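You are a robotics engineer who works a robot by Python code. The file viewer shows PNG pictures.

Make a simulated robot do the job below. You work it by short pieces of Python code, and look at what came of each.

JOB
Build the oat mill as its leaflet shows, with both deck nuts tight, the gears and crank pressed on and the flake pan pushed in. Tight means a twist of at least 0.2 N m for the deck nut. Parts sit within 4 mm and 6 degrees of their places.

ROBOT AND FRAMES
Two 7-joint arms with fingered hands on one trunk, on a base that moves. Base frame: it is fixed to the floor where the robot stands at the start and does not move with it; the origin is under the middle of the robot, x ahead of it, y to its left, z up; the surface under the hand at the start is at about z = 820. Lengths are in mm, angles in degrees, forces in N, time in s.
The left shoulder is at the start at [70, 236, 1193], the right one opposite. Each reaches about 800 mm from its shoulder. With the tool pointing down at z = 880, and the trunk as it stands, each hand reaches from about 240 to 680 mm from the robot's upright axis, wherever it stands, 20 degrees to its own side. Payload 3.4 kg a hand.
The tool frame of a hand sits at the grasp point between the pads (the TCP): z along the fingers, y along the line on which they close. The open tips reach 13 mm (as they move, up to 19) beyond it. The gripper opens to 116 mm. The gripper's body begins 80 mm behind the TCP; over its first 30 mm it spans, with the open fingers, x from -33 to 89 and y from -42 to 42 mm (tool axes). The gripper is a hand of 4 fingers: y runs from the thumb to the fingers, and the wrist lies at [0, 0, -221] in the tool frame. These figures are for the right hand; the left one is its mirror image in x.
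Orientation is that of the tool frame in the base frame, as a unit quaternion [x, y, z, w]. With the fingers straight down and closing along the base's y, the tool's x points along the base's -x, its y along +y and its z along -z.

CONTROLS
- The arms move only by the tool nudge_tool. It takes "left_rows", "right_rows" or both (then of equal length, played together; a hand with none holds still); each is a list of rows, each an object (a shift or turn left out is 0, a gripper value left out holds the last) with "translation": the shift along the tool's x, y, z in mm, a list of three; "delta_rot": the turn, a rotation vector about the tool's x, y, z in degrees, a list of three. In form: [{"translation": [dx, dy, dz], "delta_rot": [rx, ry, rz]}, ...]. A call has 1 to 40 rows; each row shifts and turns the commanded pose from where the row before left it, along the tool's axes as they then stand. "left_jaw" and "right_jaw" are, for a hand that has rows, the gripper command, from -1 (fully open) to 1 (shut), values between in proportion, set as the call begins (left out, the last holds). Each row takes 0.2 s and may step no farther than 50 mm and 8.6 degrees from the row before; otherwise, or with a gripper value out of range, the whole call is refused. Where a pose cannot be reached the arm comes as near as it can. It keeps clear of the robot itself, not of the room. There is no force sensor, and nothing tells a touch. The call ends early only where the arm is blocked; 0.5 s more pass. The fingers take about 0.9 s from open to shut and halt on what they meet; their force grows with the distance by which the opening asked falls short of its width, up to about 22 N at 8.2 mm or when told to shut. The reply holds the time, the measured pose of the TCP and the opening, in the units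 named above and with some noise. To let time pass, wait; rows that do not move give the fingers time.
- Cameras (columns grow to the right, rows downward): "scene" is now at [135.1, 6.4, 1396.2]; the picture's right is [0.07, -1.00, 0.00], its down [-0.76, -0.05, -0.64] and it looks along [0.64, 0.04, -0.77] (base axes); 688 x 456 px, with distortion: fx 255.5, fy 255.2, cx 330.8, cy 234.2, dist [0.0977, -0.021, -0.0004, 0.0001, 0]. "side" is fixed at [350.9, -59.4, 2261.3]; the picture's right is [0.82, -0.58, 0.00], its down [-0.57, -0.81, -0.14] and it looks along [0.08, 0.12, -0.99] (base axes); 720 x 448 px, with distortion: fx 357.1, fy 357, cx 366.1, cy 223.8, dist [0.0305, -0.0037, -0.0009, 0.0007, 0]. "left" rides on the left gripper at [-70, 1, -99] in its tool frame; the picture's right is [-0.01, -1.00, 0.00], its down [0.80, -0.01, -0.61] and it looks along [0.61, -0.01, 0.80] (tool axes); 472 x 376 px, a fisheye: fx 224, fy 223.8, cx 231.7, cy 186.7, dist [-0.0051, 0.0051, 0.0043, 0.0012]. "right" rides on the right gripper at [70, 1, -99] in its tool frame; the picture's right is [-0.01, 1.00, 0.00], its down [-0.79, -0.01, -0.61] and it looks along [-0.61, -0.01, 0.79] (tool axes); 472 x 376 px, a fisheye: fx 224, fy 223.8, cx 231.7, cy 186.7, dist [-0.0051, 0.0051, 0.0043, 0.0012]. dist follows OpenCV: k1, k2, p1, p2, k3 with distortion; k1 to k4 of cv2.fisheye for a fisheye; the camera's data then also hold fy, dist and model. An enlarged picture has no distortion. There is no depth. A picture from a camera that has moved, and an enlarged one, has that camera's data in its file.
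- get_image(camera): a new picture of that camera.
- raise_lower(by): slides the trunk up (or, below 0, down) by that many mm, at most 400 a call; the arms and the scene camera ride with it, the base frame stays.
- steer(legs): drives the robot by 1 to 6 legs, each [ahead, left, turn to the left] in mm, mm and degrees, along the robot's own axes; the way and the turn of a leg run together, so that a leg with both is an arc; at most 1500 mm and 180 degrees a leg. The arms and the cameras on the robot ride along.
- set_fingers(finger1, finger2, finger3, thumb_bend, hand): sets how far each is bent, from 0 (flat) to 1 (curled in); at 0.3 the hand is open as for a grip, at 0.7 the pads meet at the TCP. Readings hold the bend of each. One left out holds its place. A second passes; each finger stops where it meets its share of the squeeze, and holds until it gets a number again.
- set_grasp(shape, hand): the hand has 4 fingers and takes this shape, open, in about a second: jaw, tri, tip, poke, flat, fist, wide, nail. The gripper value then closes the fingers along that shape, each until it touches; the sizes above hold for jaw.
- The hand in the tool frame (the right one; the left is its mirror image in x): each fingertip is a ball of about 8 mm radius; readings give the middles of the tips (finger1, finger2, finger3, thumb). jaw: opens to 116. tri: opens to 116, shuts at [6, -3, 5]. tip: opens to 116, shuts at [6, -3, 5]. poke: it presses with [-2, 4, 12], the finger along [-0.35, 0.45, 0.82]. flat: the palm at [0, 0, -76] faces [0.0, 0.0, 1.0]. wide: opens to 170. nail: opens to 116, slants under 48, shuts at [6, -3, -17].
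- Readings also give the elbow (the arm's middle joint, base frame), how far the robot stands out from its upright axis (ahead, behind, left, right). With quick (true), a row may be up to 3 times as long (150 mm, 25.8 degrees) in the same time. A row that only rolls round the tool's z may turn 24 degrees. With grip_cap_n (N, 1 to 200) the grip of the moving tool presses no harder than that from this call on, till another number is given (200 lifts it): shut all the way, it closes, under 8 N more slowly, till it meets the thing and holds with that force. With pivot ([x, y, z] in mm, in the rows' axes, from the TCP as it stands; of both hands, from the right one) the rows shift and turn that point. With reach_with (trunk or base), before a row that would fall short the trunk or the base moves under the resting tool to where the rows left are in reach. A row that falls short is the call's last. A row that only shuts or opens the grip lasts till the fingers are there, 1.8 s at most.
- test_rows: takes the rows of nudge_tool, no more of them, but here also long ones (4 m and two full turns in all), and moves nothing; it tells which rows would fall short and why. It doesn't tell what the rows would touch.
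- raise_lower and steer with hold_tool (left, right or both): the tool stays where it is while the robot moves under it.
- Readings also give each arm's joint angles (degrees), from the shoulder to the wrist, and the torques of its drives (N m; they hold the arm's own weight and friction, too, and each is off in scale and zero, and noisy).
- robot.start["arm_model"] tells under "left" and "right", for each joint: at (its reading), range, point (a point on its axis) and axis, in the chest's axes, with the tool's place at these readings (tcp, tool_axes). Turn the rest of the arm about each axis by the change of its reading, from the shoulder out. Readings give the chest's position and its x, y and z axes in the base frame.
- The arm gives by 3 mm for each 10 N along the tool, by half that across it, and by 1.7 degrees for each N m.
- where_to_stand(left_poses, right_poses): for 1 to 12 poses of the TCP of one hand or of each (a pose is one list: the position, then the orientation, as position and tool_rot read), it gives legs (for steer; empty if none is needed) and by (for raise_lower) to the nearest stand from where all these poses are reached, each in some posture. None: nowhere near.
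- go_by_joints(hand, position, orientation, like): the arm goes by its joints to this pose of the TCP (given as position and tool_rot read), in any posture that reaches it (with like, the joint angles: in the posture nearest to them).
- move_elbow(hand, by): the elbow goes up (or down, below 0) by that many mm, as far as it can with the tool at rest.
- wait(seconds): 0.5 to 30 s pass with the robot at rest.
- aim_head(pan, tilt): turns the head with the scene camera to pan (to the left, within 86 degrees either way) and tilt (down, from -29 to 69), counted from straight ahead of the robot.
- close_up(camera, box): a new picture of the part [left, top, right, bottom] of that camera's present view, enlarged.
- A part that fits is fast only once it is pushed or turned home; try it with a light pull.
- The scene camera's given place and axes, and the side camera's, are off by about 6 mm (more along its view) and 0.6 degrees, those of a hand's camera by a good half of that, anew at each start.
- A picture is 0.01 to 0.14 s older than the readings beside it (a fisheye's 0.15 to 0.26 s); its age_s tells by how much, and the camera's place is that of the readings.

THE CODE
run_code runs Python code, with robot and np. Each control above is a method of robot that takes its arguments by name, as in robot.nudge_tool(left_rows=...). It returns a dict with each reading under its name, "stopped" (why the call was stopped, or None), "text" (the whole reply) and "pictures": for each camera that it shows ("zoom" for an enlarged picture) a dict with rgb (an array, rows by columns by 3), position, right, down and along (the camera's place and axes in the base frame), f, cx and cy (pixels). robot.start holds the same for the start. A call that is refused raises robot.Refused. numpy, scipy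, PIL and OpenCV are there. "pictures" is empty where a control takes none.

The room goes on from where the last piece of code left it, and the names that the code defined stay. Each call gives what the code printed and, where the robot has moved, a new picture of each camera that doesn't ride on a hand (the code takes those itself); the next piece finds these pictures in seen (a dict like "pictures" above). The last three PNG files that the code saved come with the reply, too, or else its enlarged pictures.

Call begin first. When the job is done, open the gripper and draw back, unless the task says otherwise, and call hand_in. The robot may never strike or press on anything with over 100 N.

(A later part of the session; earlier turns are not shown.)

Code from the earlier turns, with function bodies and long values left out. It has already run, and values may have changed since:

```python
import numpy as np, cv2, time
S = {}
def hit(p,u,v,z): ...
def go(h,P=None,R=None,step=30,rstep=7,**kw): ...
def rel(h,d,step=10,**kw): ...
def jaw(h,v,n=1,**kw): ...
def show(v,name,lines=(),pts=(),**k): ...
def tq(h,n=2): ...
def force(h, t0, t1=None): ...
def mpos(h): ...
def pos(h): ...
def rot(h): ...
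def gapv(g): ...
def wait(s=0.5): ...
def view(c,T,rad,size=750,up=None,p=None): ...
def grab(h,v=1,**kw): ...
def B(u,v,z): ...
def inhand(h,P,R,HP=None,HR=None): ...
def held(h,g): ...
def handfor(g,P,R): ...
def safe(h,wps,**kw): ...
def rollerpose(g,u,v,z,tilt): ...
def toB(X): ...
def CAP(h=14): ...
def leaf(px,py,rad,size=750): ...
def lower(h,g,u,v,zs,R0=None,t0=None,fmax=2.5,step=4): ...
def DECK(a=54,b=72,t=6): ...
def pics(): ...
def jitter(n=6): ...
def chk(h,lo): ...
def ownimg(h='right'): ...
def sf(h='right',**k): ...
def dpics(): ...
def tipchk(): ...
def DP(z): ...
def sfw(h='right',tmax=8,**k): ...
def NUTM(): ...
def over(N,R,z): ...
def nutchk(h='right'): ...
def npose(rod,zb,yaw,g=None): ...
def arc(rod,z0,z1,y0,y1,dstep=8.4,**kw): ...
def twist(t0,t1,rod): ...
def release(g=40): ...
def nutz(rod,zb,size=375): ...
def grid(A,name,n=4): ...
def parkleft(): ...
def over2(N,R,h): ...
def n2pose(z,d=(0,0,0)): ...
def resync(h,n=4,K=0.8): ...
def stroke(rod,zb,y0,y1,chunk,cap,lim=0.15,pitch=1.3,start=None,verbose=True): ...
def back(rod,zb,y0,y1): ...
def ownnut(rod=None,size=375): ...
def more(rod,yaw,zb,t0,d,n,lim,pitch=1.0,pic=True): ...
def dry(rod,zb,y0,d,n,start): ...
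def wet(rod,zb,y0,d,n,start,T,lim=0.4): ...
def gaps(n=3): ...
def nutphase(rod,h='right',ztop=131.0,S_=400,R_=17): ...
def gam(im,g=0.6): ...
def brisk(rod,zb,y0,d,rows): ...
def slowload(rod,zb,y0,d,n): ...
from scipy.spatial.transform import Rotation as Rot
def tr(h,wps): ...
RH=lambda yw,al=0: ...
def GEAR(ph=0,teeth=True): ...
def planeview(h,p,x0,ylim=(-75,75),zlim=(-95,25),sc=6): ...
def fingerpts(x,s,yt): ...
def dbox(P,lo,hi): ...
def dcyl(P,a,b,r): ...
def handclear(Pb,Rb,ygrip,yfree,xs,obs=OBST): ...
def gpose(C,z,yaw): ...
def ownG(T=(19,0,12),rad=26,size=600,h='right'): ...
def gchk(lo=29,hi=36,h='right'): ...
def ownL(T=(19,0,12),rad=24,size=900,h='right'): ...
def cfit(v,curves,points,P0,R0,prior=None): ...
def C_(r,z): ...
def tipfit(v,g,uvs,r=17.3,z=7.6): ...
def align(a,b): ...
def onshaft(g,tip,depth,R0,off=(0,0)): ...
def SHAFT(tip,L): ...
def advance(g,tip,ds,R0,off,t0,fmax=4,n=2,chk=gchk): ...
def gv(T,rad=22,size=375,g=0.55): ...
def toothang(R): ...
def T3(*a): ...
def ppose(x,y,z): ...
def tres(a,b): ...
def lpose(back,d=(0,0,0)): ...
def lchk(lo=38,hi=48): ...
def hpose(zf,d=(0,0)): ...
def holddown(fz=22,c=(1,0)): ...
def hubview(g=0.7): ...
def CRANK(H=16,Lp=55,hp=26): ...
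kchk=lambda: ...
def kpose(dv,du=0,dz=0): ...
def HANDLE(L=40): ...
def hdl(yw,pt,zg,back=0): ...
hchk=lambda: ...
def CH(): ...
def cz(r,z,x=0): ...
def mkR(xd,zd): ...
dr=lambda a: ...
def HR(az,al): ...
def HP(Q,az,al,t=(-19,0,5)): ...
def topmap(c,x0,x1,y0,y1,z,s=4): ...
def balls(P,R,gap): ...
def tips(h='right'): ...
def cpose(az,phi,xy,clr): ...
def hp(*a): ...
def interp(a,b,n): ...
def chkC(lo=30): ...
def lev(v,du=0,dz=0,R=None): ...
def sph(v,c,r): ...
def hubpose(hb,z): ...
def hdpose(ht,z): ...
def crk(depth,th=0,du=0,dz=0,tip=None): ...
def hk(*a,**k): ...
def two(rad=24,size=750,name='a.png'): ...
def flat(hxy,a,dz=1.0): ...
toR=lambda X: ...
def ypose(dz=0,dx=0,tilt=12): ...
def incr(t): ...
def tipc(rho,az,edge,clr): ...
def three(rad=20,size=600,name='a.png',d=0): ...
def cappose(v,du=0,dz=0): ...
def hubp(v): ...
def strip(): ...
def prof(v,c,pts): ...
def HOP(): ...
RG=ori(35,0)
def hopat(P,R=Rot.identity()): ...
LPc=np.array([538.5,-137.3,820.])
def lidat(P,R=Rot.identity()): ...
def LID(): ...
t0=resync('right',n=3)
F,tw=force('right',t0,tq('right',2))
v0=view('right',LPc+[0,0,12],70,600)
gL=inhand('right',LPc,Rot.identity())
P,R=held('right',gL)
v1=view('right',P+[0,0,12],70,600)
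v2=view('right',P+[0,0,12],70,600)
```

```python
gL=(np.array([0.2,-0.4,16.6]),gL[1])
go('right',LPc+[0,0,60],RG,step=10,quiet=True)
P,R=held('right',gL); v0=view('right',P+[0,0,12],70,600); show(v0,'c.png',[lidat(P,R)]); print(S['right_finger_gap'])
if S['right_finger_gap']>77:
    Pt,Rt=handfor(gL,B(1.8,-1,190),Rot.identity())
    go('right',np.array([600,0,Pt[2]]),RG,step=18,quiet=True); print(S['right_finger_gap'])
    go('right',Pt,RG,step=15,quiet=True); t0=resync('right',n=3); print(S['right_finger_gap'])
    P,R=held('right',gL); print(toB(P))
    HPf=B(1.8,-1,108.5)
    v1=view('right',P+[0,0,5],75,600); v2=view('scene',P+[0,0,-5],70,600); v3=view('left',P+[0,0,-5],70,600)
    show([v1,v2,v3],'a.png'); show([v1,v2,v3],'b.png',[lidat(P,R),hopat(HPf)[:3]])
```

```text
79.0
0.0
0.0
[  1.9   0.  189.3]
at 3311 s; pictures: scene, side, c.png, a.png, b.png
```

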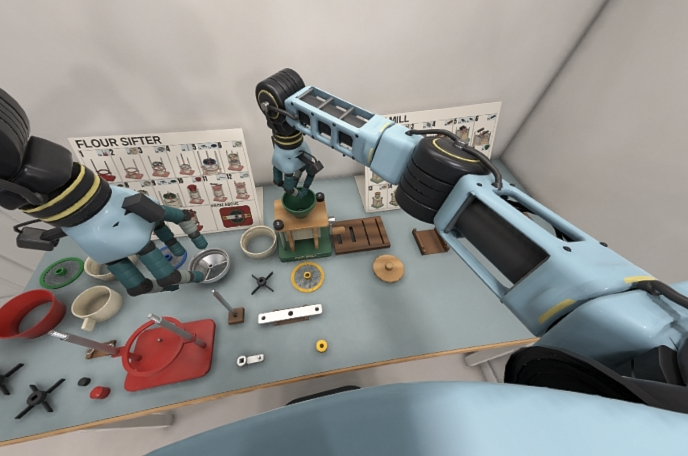

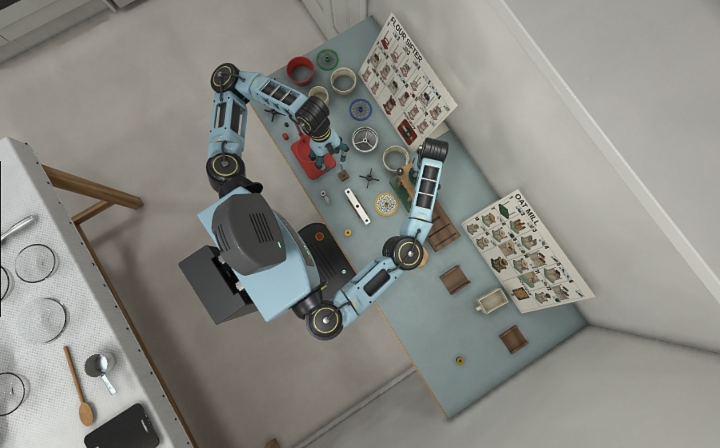

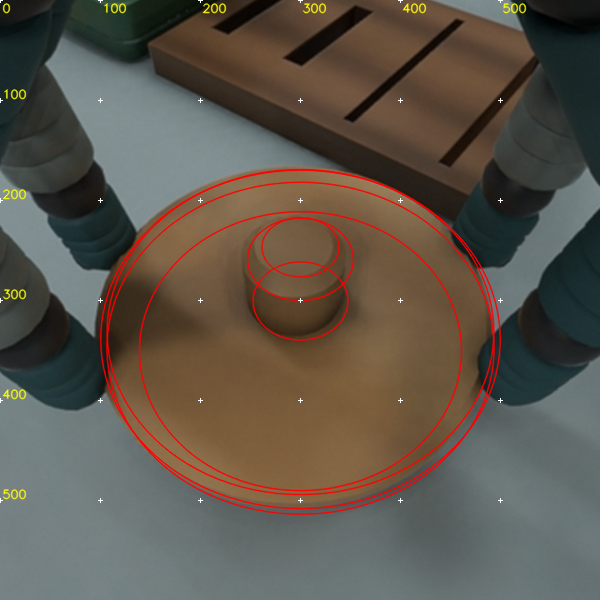

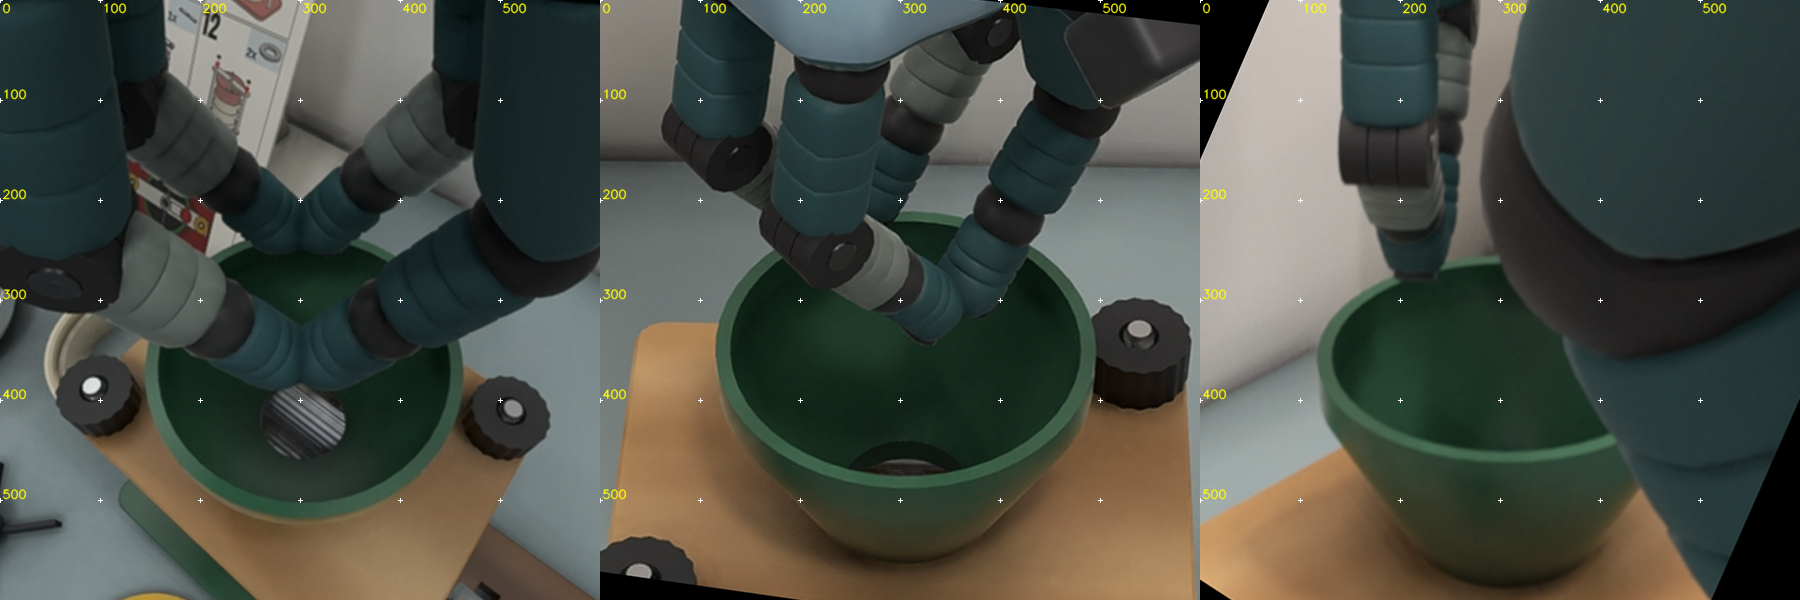

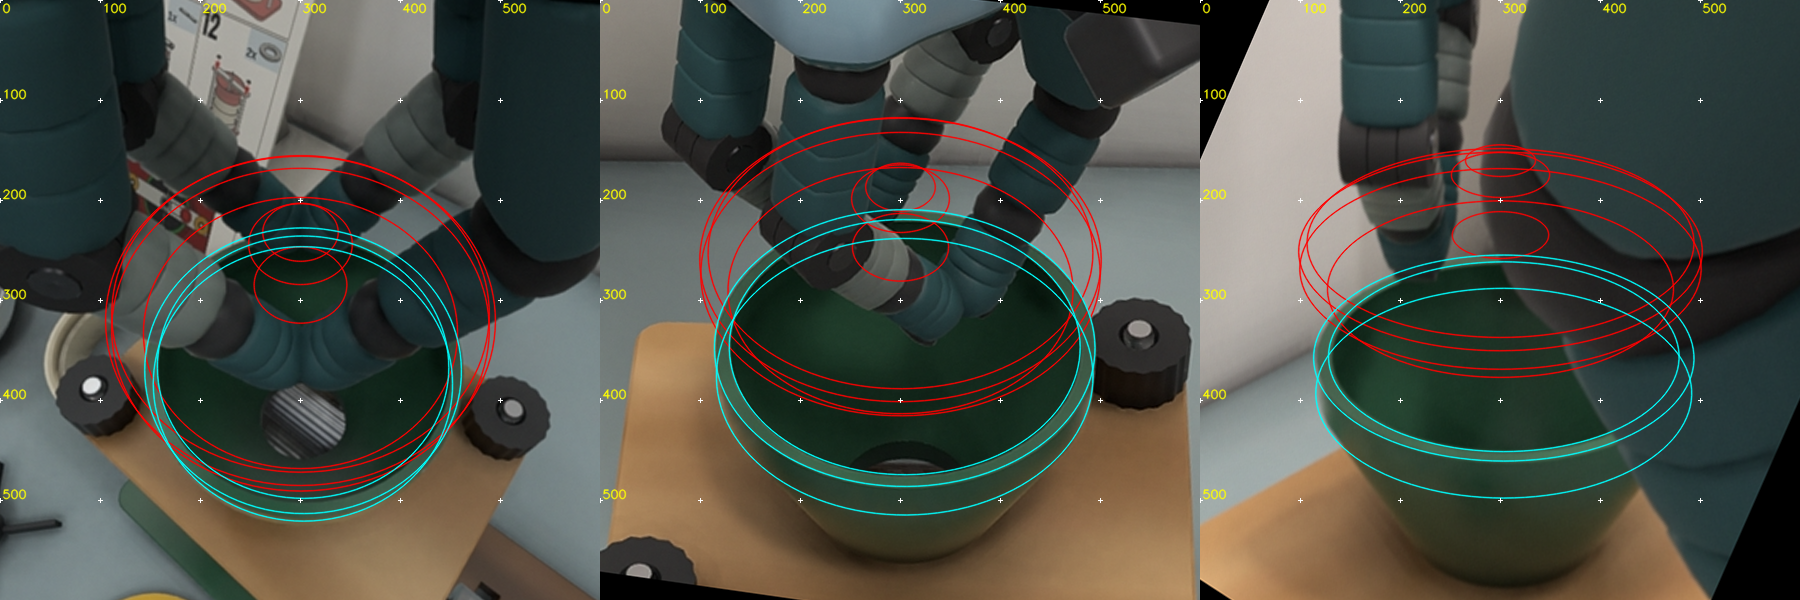

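```python
v2=view('scene',np.array([560,-115,835.]),90,600); show(v2,'c.png')
rel('right',[0,0,30],quiet=True)
jaw('right',gapv(60),quiet=True)
LPc=np.array([562,-115,820.])
safe('right',[(np.array([620,0,1085.]),RG),(LPc+[0,0,200],RG),(LPc+[0,0,80]+RG.apply([-19,0,0]),RG)])
resync('right',n=3)
v1=view('right',LPc+[0,0,12],75,700); 
show(v1,'a.png'); show(v1,'b.png',[lidat(LPc)])
```

```text
right p=[ 576.9 -104.7  900.6] meas-p=[-0.1 -0.2  0.2] ypr=[35.1  0.  -0.1] dR=[-0. -0.  0.] gap=60.1 j=[53, 52, -77, 98, -115, 77, 101] elbow=[353, -296, 1203]
at 3320 s; pictures: scene, side, c.png, a.png, b.png
```

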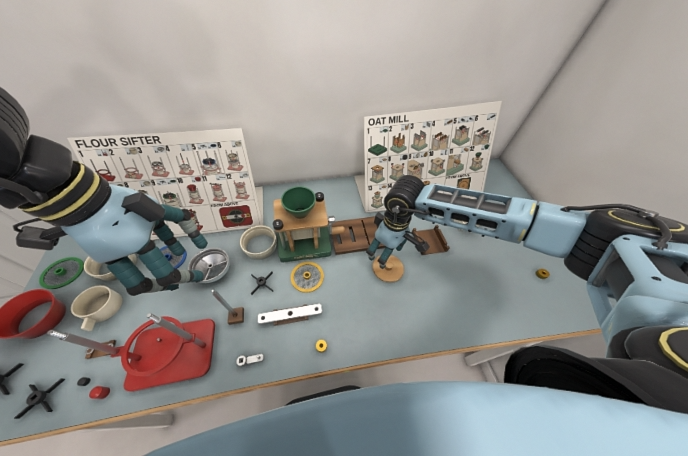

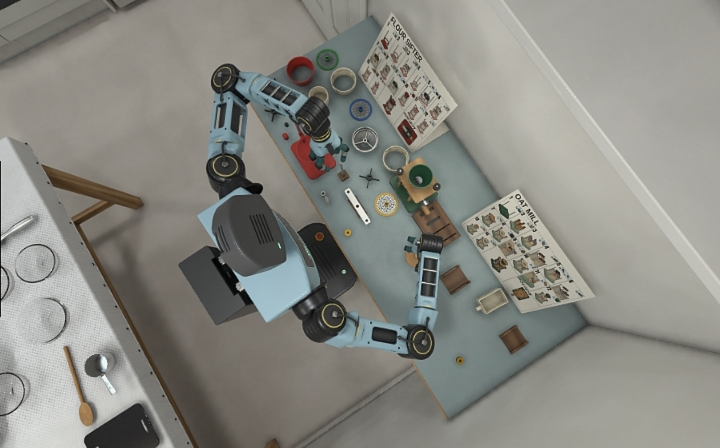

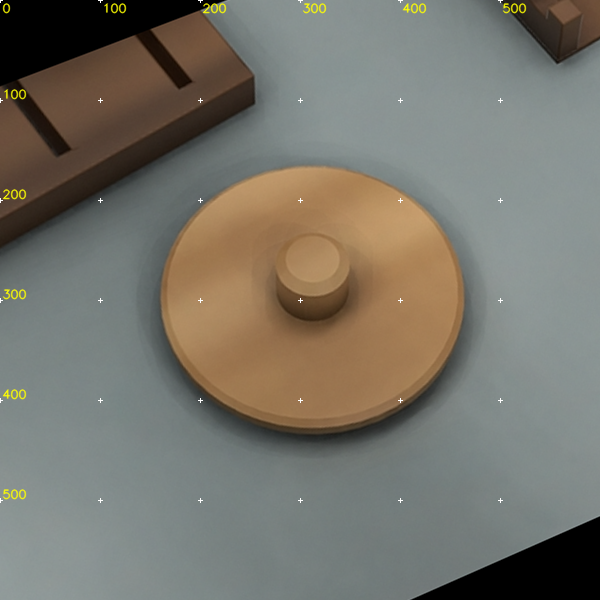

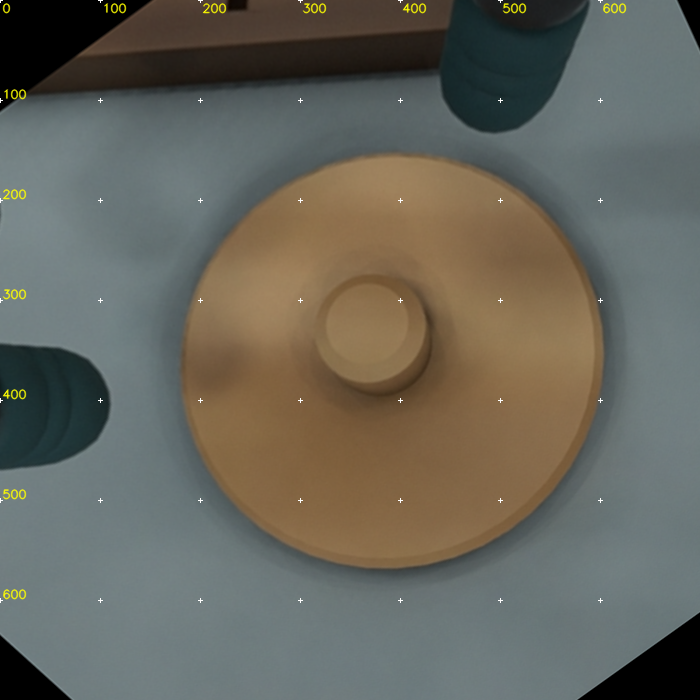

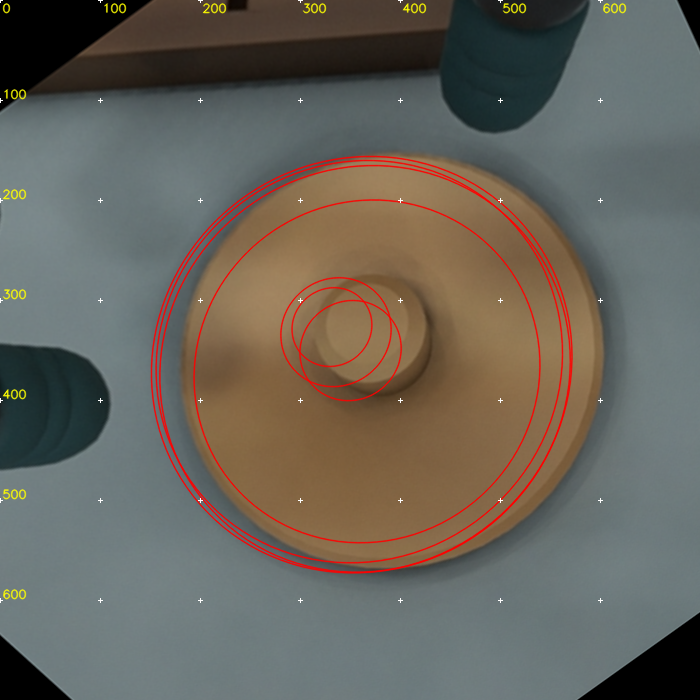

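```python
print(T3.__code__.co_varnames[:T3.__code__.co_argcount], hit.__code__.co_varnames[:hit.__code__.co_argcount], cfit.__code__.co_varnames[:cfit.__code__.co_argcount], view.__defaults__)
for z in (849,851.5,854): print(z,hit(v1,367,324,z),hit(v2,313,258,z))
```

```text
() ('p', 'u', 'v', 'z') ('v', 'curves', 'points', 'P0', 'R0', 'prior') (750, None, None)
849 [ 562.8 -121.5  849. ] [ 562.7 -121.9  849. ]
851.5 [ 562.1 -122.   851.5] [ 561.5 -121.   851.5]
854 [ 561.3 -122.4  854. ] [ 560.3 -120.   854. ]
at 3320 s; pictures: none, as the robot has not moved
```

```python
LPc=np.array([562.5,-121.7,820.])
def LID(): return [cz(40,0),cz(45.5,5),cz(45.5,9.5),cz(43.5,11.6),cz(11,11.6),cz(11,27),cz(8,30)]
jaw('right',gapv(40),quiet=True)
go('right',LPc+[0,0,50]+RG.apply([-19,0,0]),RG,step=15,quiet=True); resync('right',n=3)
go('right',LPc+[0,0,31]+RG.apply([-19,0,0]),RG,step=8,quiet=True); t0=resync('right',n=4)
print(pos('right'),S['right_fingertips'],inhand('right',LPc,Rot.identity())[0])
v1=view('right',LPc+[0,0,20],40,700); v2=view('scene',LPc+[0,0,20],60,700)
def tipsW(h='right'): return [pos(h)+rot(h).apply(t) for t in S[h+'_fingertips']]
def tipc(v,h='right',r=8):
    out=[]
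    for c in tipsW(h):
        d=c-np.array(v['position']); d/=np.linalg.norm(d); a=np.cross(d,[0.1,0.2,1]); a/=np.linalg.norm(a); b=np.cross(d,a)
        th=np.linspace(0,2*np.pi,40); out.append(c+r*(np.outer(np.cos(th),a)+np.outer(np.sin(th),b)))
    return out
show([v1,v2],'a.png'); show(v1,'b.png',[lidat(LPc),tipc(v1)])
```

```text
[ 579.  -110.8  851.2] [[18.5, 27.7, 5.0], [-18.6, 28.2, 5.7], [-18.6, -27.8, 4.1], [18.8, -28.5, 4.8]] [19.8  0.6 31.2]
at 3326 s; pictures: scene, side, a.png, b.png
```

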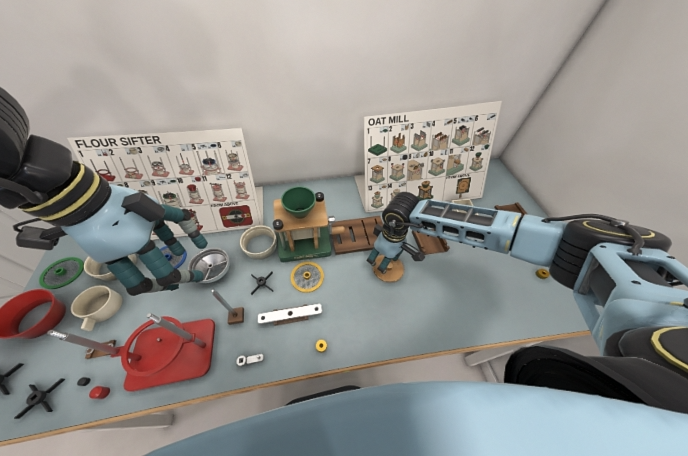

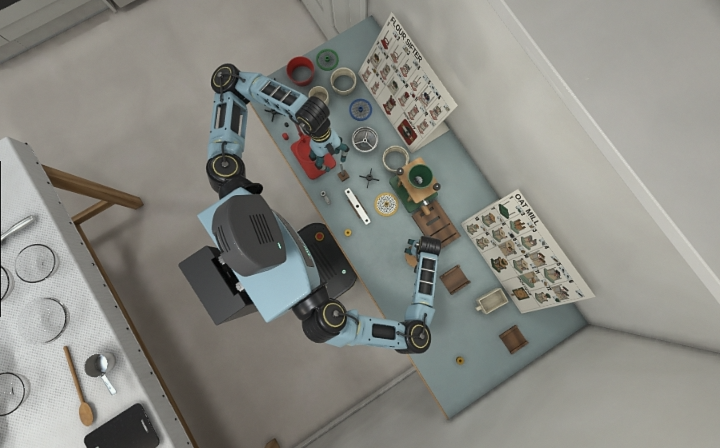

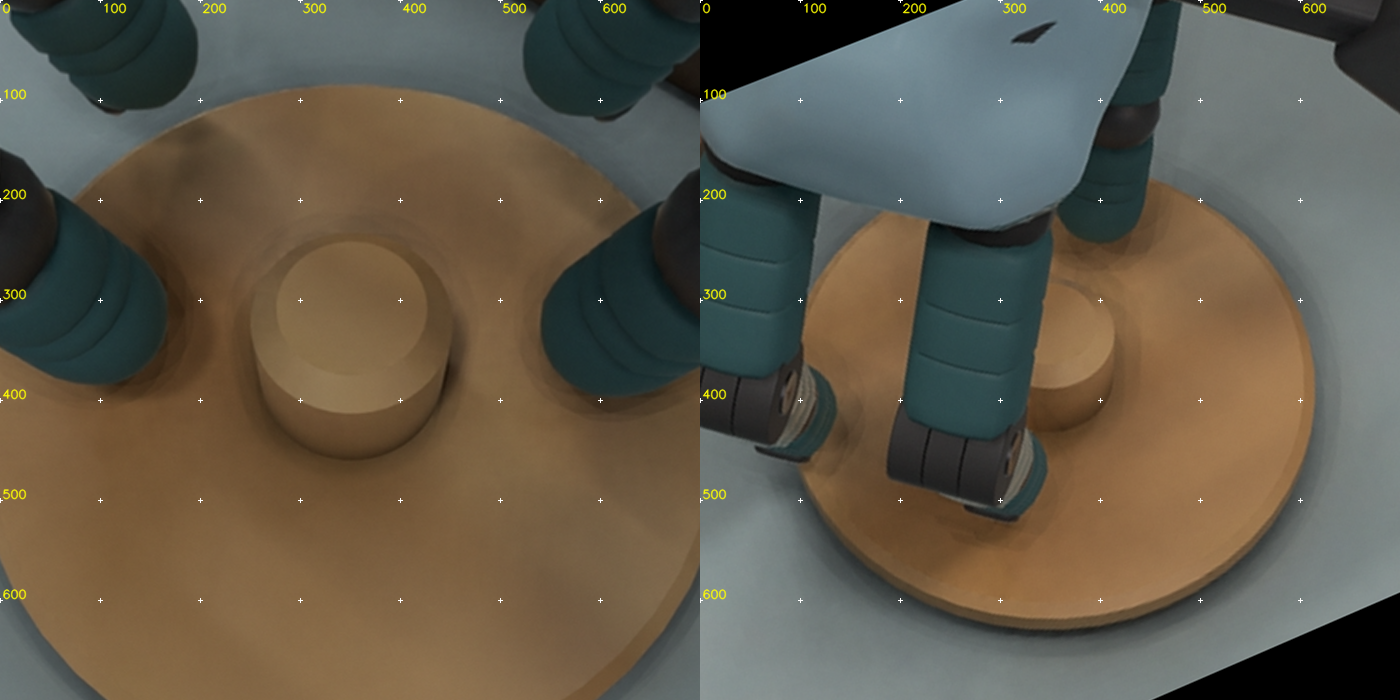

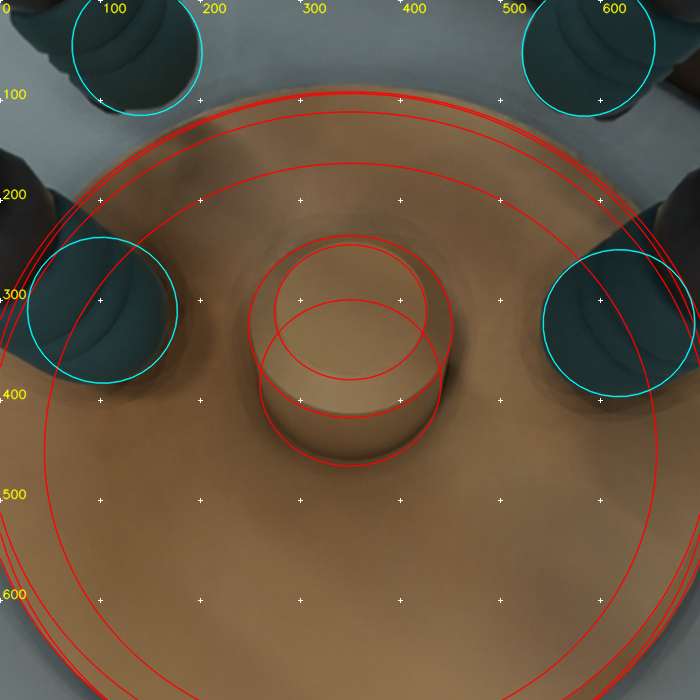

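```python
LPc=LPc+RG.apply([-0.5,0,0])
rel('right',RG.apply([0.5,0.5,0])+[0,0,-3],touch=True,quiet=True)
for i in range(3):
    F,tw=force('right',t0,tq('right',2)); print(pos('right'),mpos('right')-pos('right'),F.round(1))
    if F[2]<-1.2: break
    rel('right',[0,0,-1],touch=True,quiet=True)
F,tw=force('right',t0,tq('right',2)); print(pos('right'),mpos('right')-pos('right'),F.round(1))
v1=view('right',LPc+[0,0,20],40,700)
show(v1,'b.png',[lidat(LPc),tipc(v1)]); print(inhand('right',LPc,Rot.identity())[0],S['right_fingertips'])
```

```text
[ 578.3 -110.7  848.2] [-0.   2.2 -0.1] [-0.   0.   0.5]
[ 578.3 -110.7  847.2] [-0.   0.9 -0.8] [ 0.2 -0.  -0.9]
[ 578.3 -110.7  846.2] [-0.2 -0.2  0.2] [0.2 0.  0.4]
[ 578.3 -110.7  845.2] [-2.1  1.1  0.4] [ 0.   0.2 -0.6]
[18.8  0.1 25.2] [[18.5, 27.7, 5.0], [-18.6, 28.2, 5.7], [-18.6, -27.8, 4.1], [18.8, -28.5, 4.8]]
at 3332 s; pictures: scene, side, b.png
```

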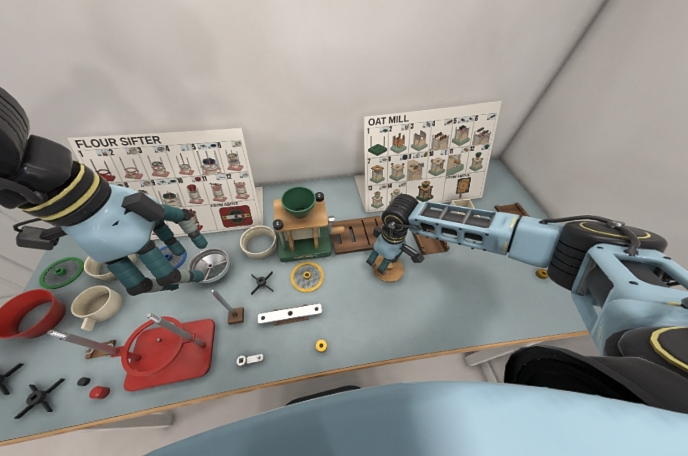

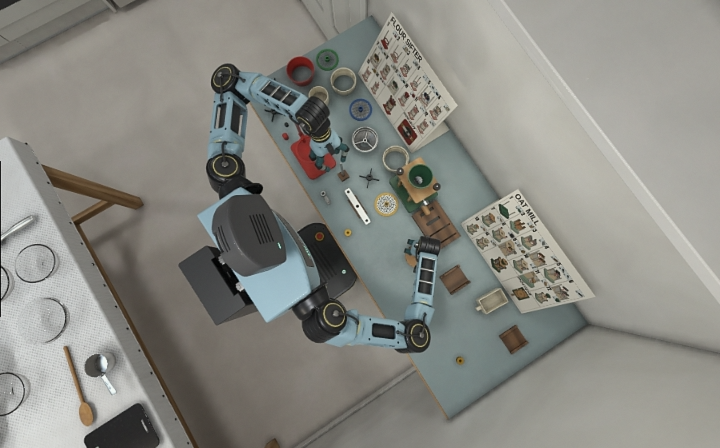

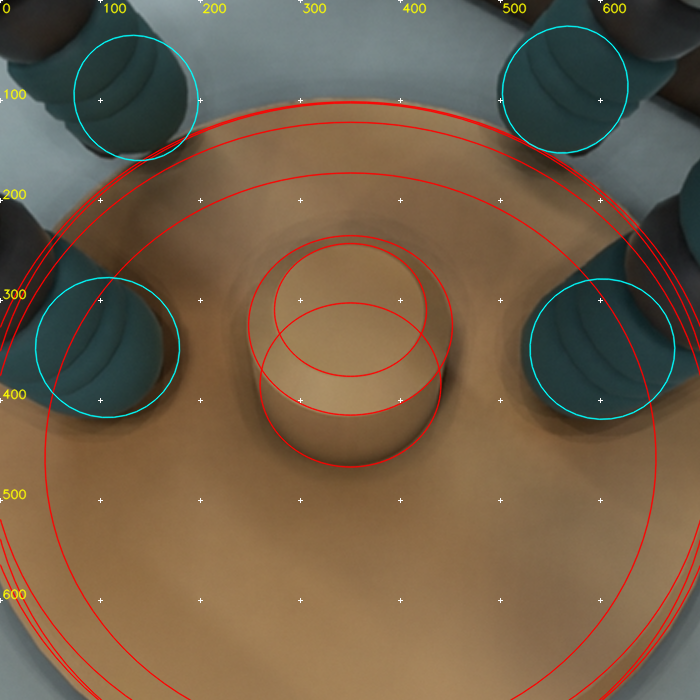

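```python
rel('right',[0,0,0.6],touch=True,quiet=True)
jaw('right',gapv(28),touch=True,quiet=True)
grab('right',grip_cap_n=12)
gL=inhand('right',LPc,Rot.identity()); print(gL[0])
def lidv(rad=40,size=450):
    P,R=held('right',gL); v=view('right',P+[0,0,20],rad,size); return v
vs=[lidv()]; 
rel('right',[0,0,8],touch=True,quiet=True); wait(0.5); vs.append(lidv()); print(S['right_finger_gap'],S['right_fingertips'])
P0=pos('right').copy()
go('right',P0+[-40,0,0],RG,step=18,quiet=True); go('right',P0,RG,step=18,quiet=True); vs.append(lidv()); print(S['right_finger_gap'],S['right_fingertips'])
wait(5); vs.append(lidv()); print(S['right_finger_gap'],S['right_fingertips'])
P,R=held('right',gL)
show(vs,'a.png'); show(vs[-1],'b.png',[lidat(P,R),tipc(vs[-1])])
```

```text
gap 12.5 [[18.6, 16.7, 4.0], [-19.2, 6.9, 4.1], [-18.9, -5.0, 3.9], [19.4, -15.0, 4.9]] meas-p [-2.1  1.1  0.1]
[18.8  0.1 25.8]
12.5 [[18.6, 16.7, 4.0], [-19.2, 6.9, 4.1], [-18.9, -5.0, 3.9], [19.4, -15.0, 4.9]]
12.5 [[18.6, 16.7, 4.0], [-19.2, 6.9, 4.1], [-18.9, -5.0, 3.9], [19.4, -15.0, 4.9]]
12.2 [[18.6, 16.7, 4.0], [-19.2, 6.9, 4.1], [-18.9, -5.0, 3.9], [19.4, -15.0, 4.9]]
at 3344 s; pictures: scene, side, a.png, b.png
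```

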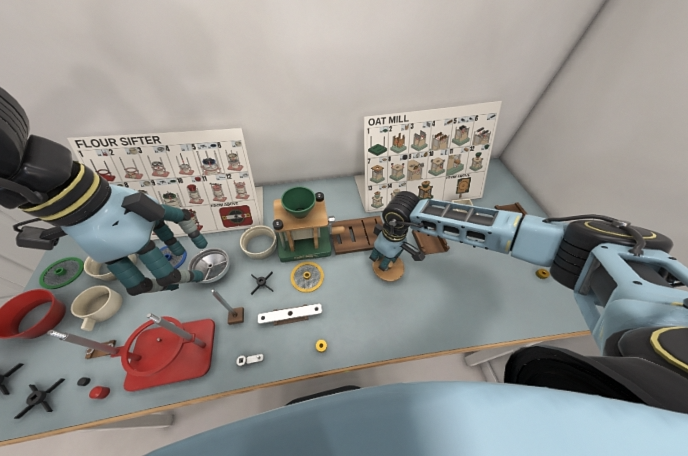

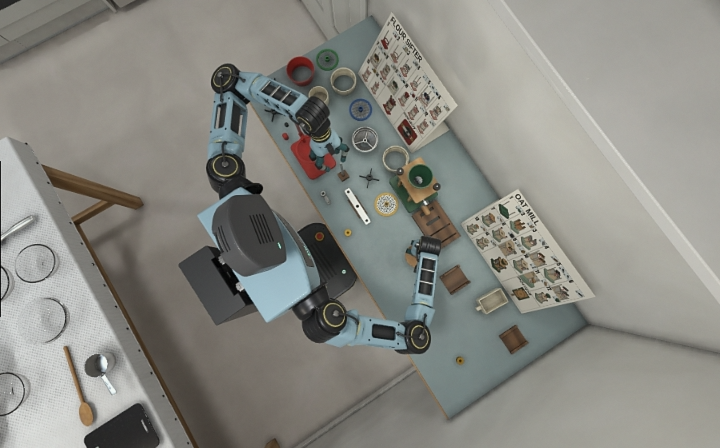

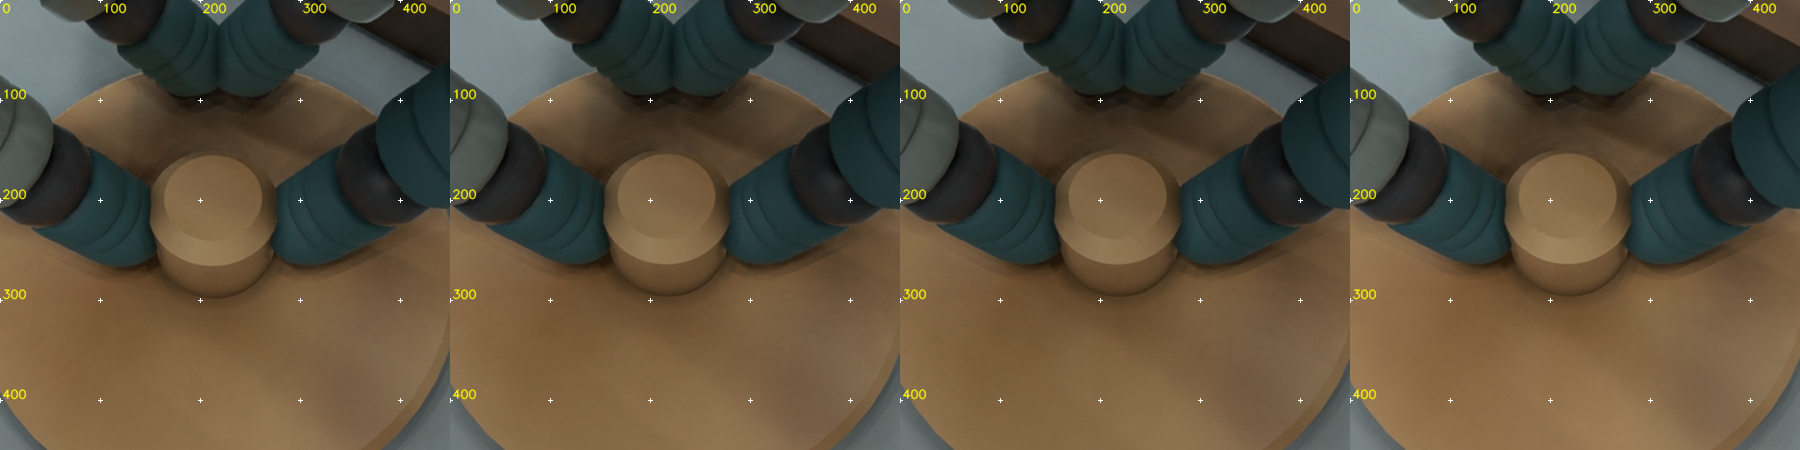

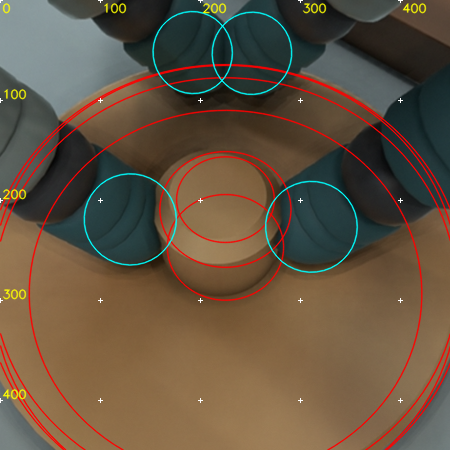

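```python
def okL(): 
    t=S['right_fingertips']; g=t[0][1]-t[3][1]; print('pair',round(g,1)); return g>28
gL=(gL[0]+np.array([-0.3,-0.8,0]),gL[1])
HPf=B(1.8,-1,108.5)
Pt,Rt=handfor(gL,B(1.8,-1,188),Rot.identity())
wps=[np.array([578,-111,920.]),np.array([590,-90,Pt[2]+5]),np.array([650,10,Pt[2]+5]),Pt]
for w in wps:
    go('right',w,RG,step=14,quiet=True)
    if not okL(): break
else:
    t0=resync('right',n=2)
    P,R=held('right',gL); print(toB(P))
    v1=view('right',P+[0,0,5],75,600); v2=view('scene',P+[0,0,-5],70,600); v3=view('left',P+[0,0,-5],70,600)
    show([v1,v2,v3],'a.png'); show([v1,v2,v3],'b.png',[lidat(P,R),hopat(HPf)[:3]])
```

```text
pair 31.7
pair 31.7
pair 31.7
pair 31.7
[  2.1   0.3 188. ]
at 3355 s; pictures: scene, side, a.png, b.png
```

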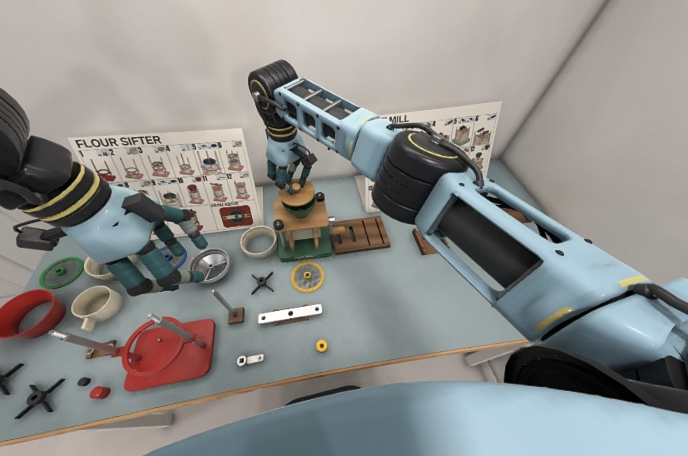

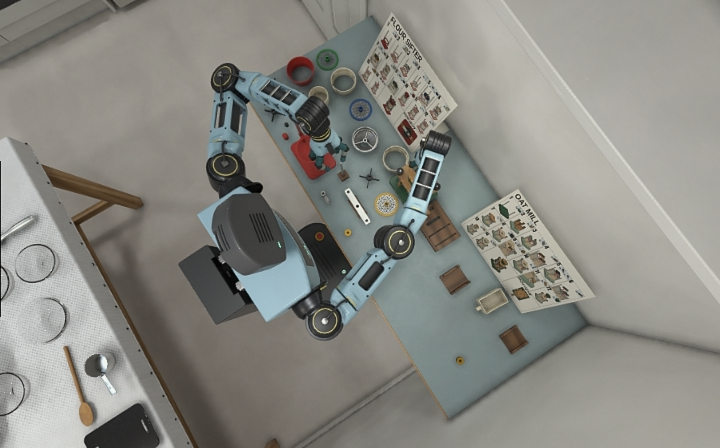

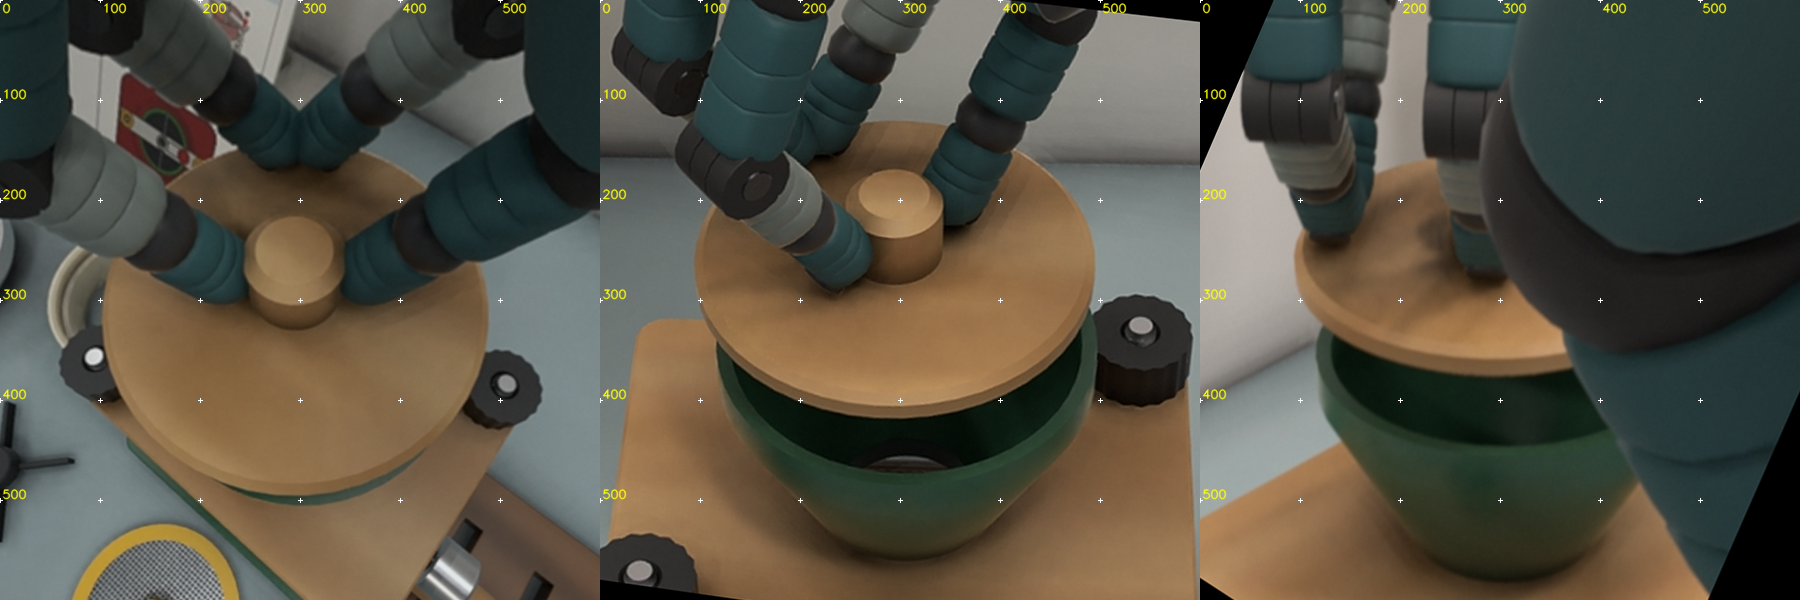

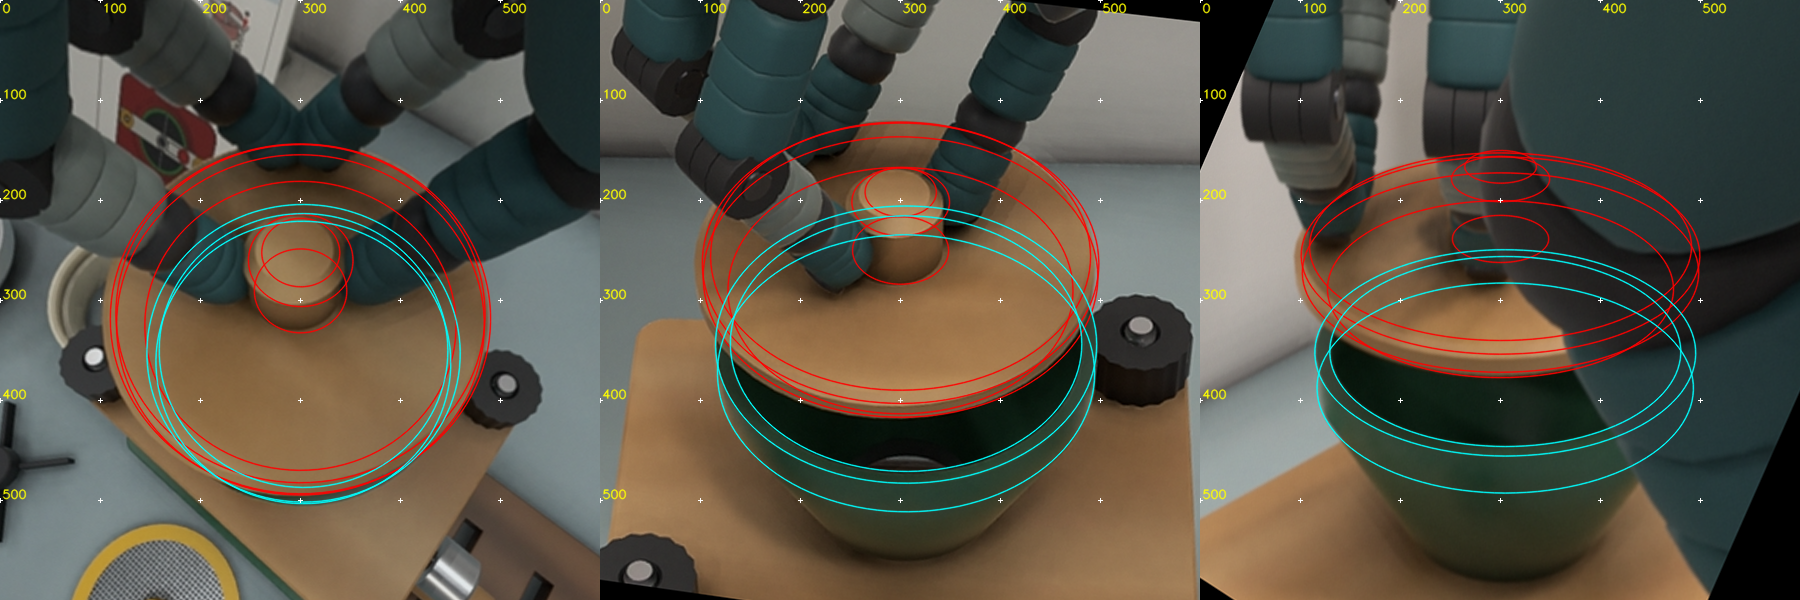

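```python
gL=(gL[0]+np.array([-0.2,-1.1,0]),gL[1])
Pt,Rt=handfor(gL,B(1.8,-1.2,174),Rot.identity())
go('right',Pt,RG,step=6,quiet=True); t0=resync('right',n=3); okL()
P,R=held('right',gL); print(toB(P))
v2=view('scene',P+[0,0,0],60,800); v3=view('left',P+[0,0,0],60,800)
show([v2,v3],'a.png'); show([v2,v3],'b.png',[lidat(P,R),hopat(HPf)[:3]])
```

```text
pair 31.7
[ -0.1  -1.8 174.7]
at 3358 s; pictures: scene, side, a.png, b.png
```

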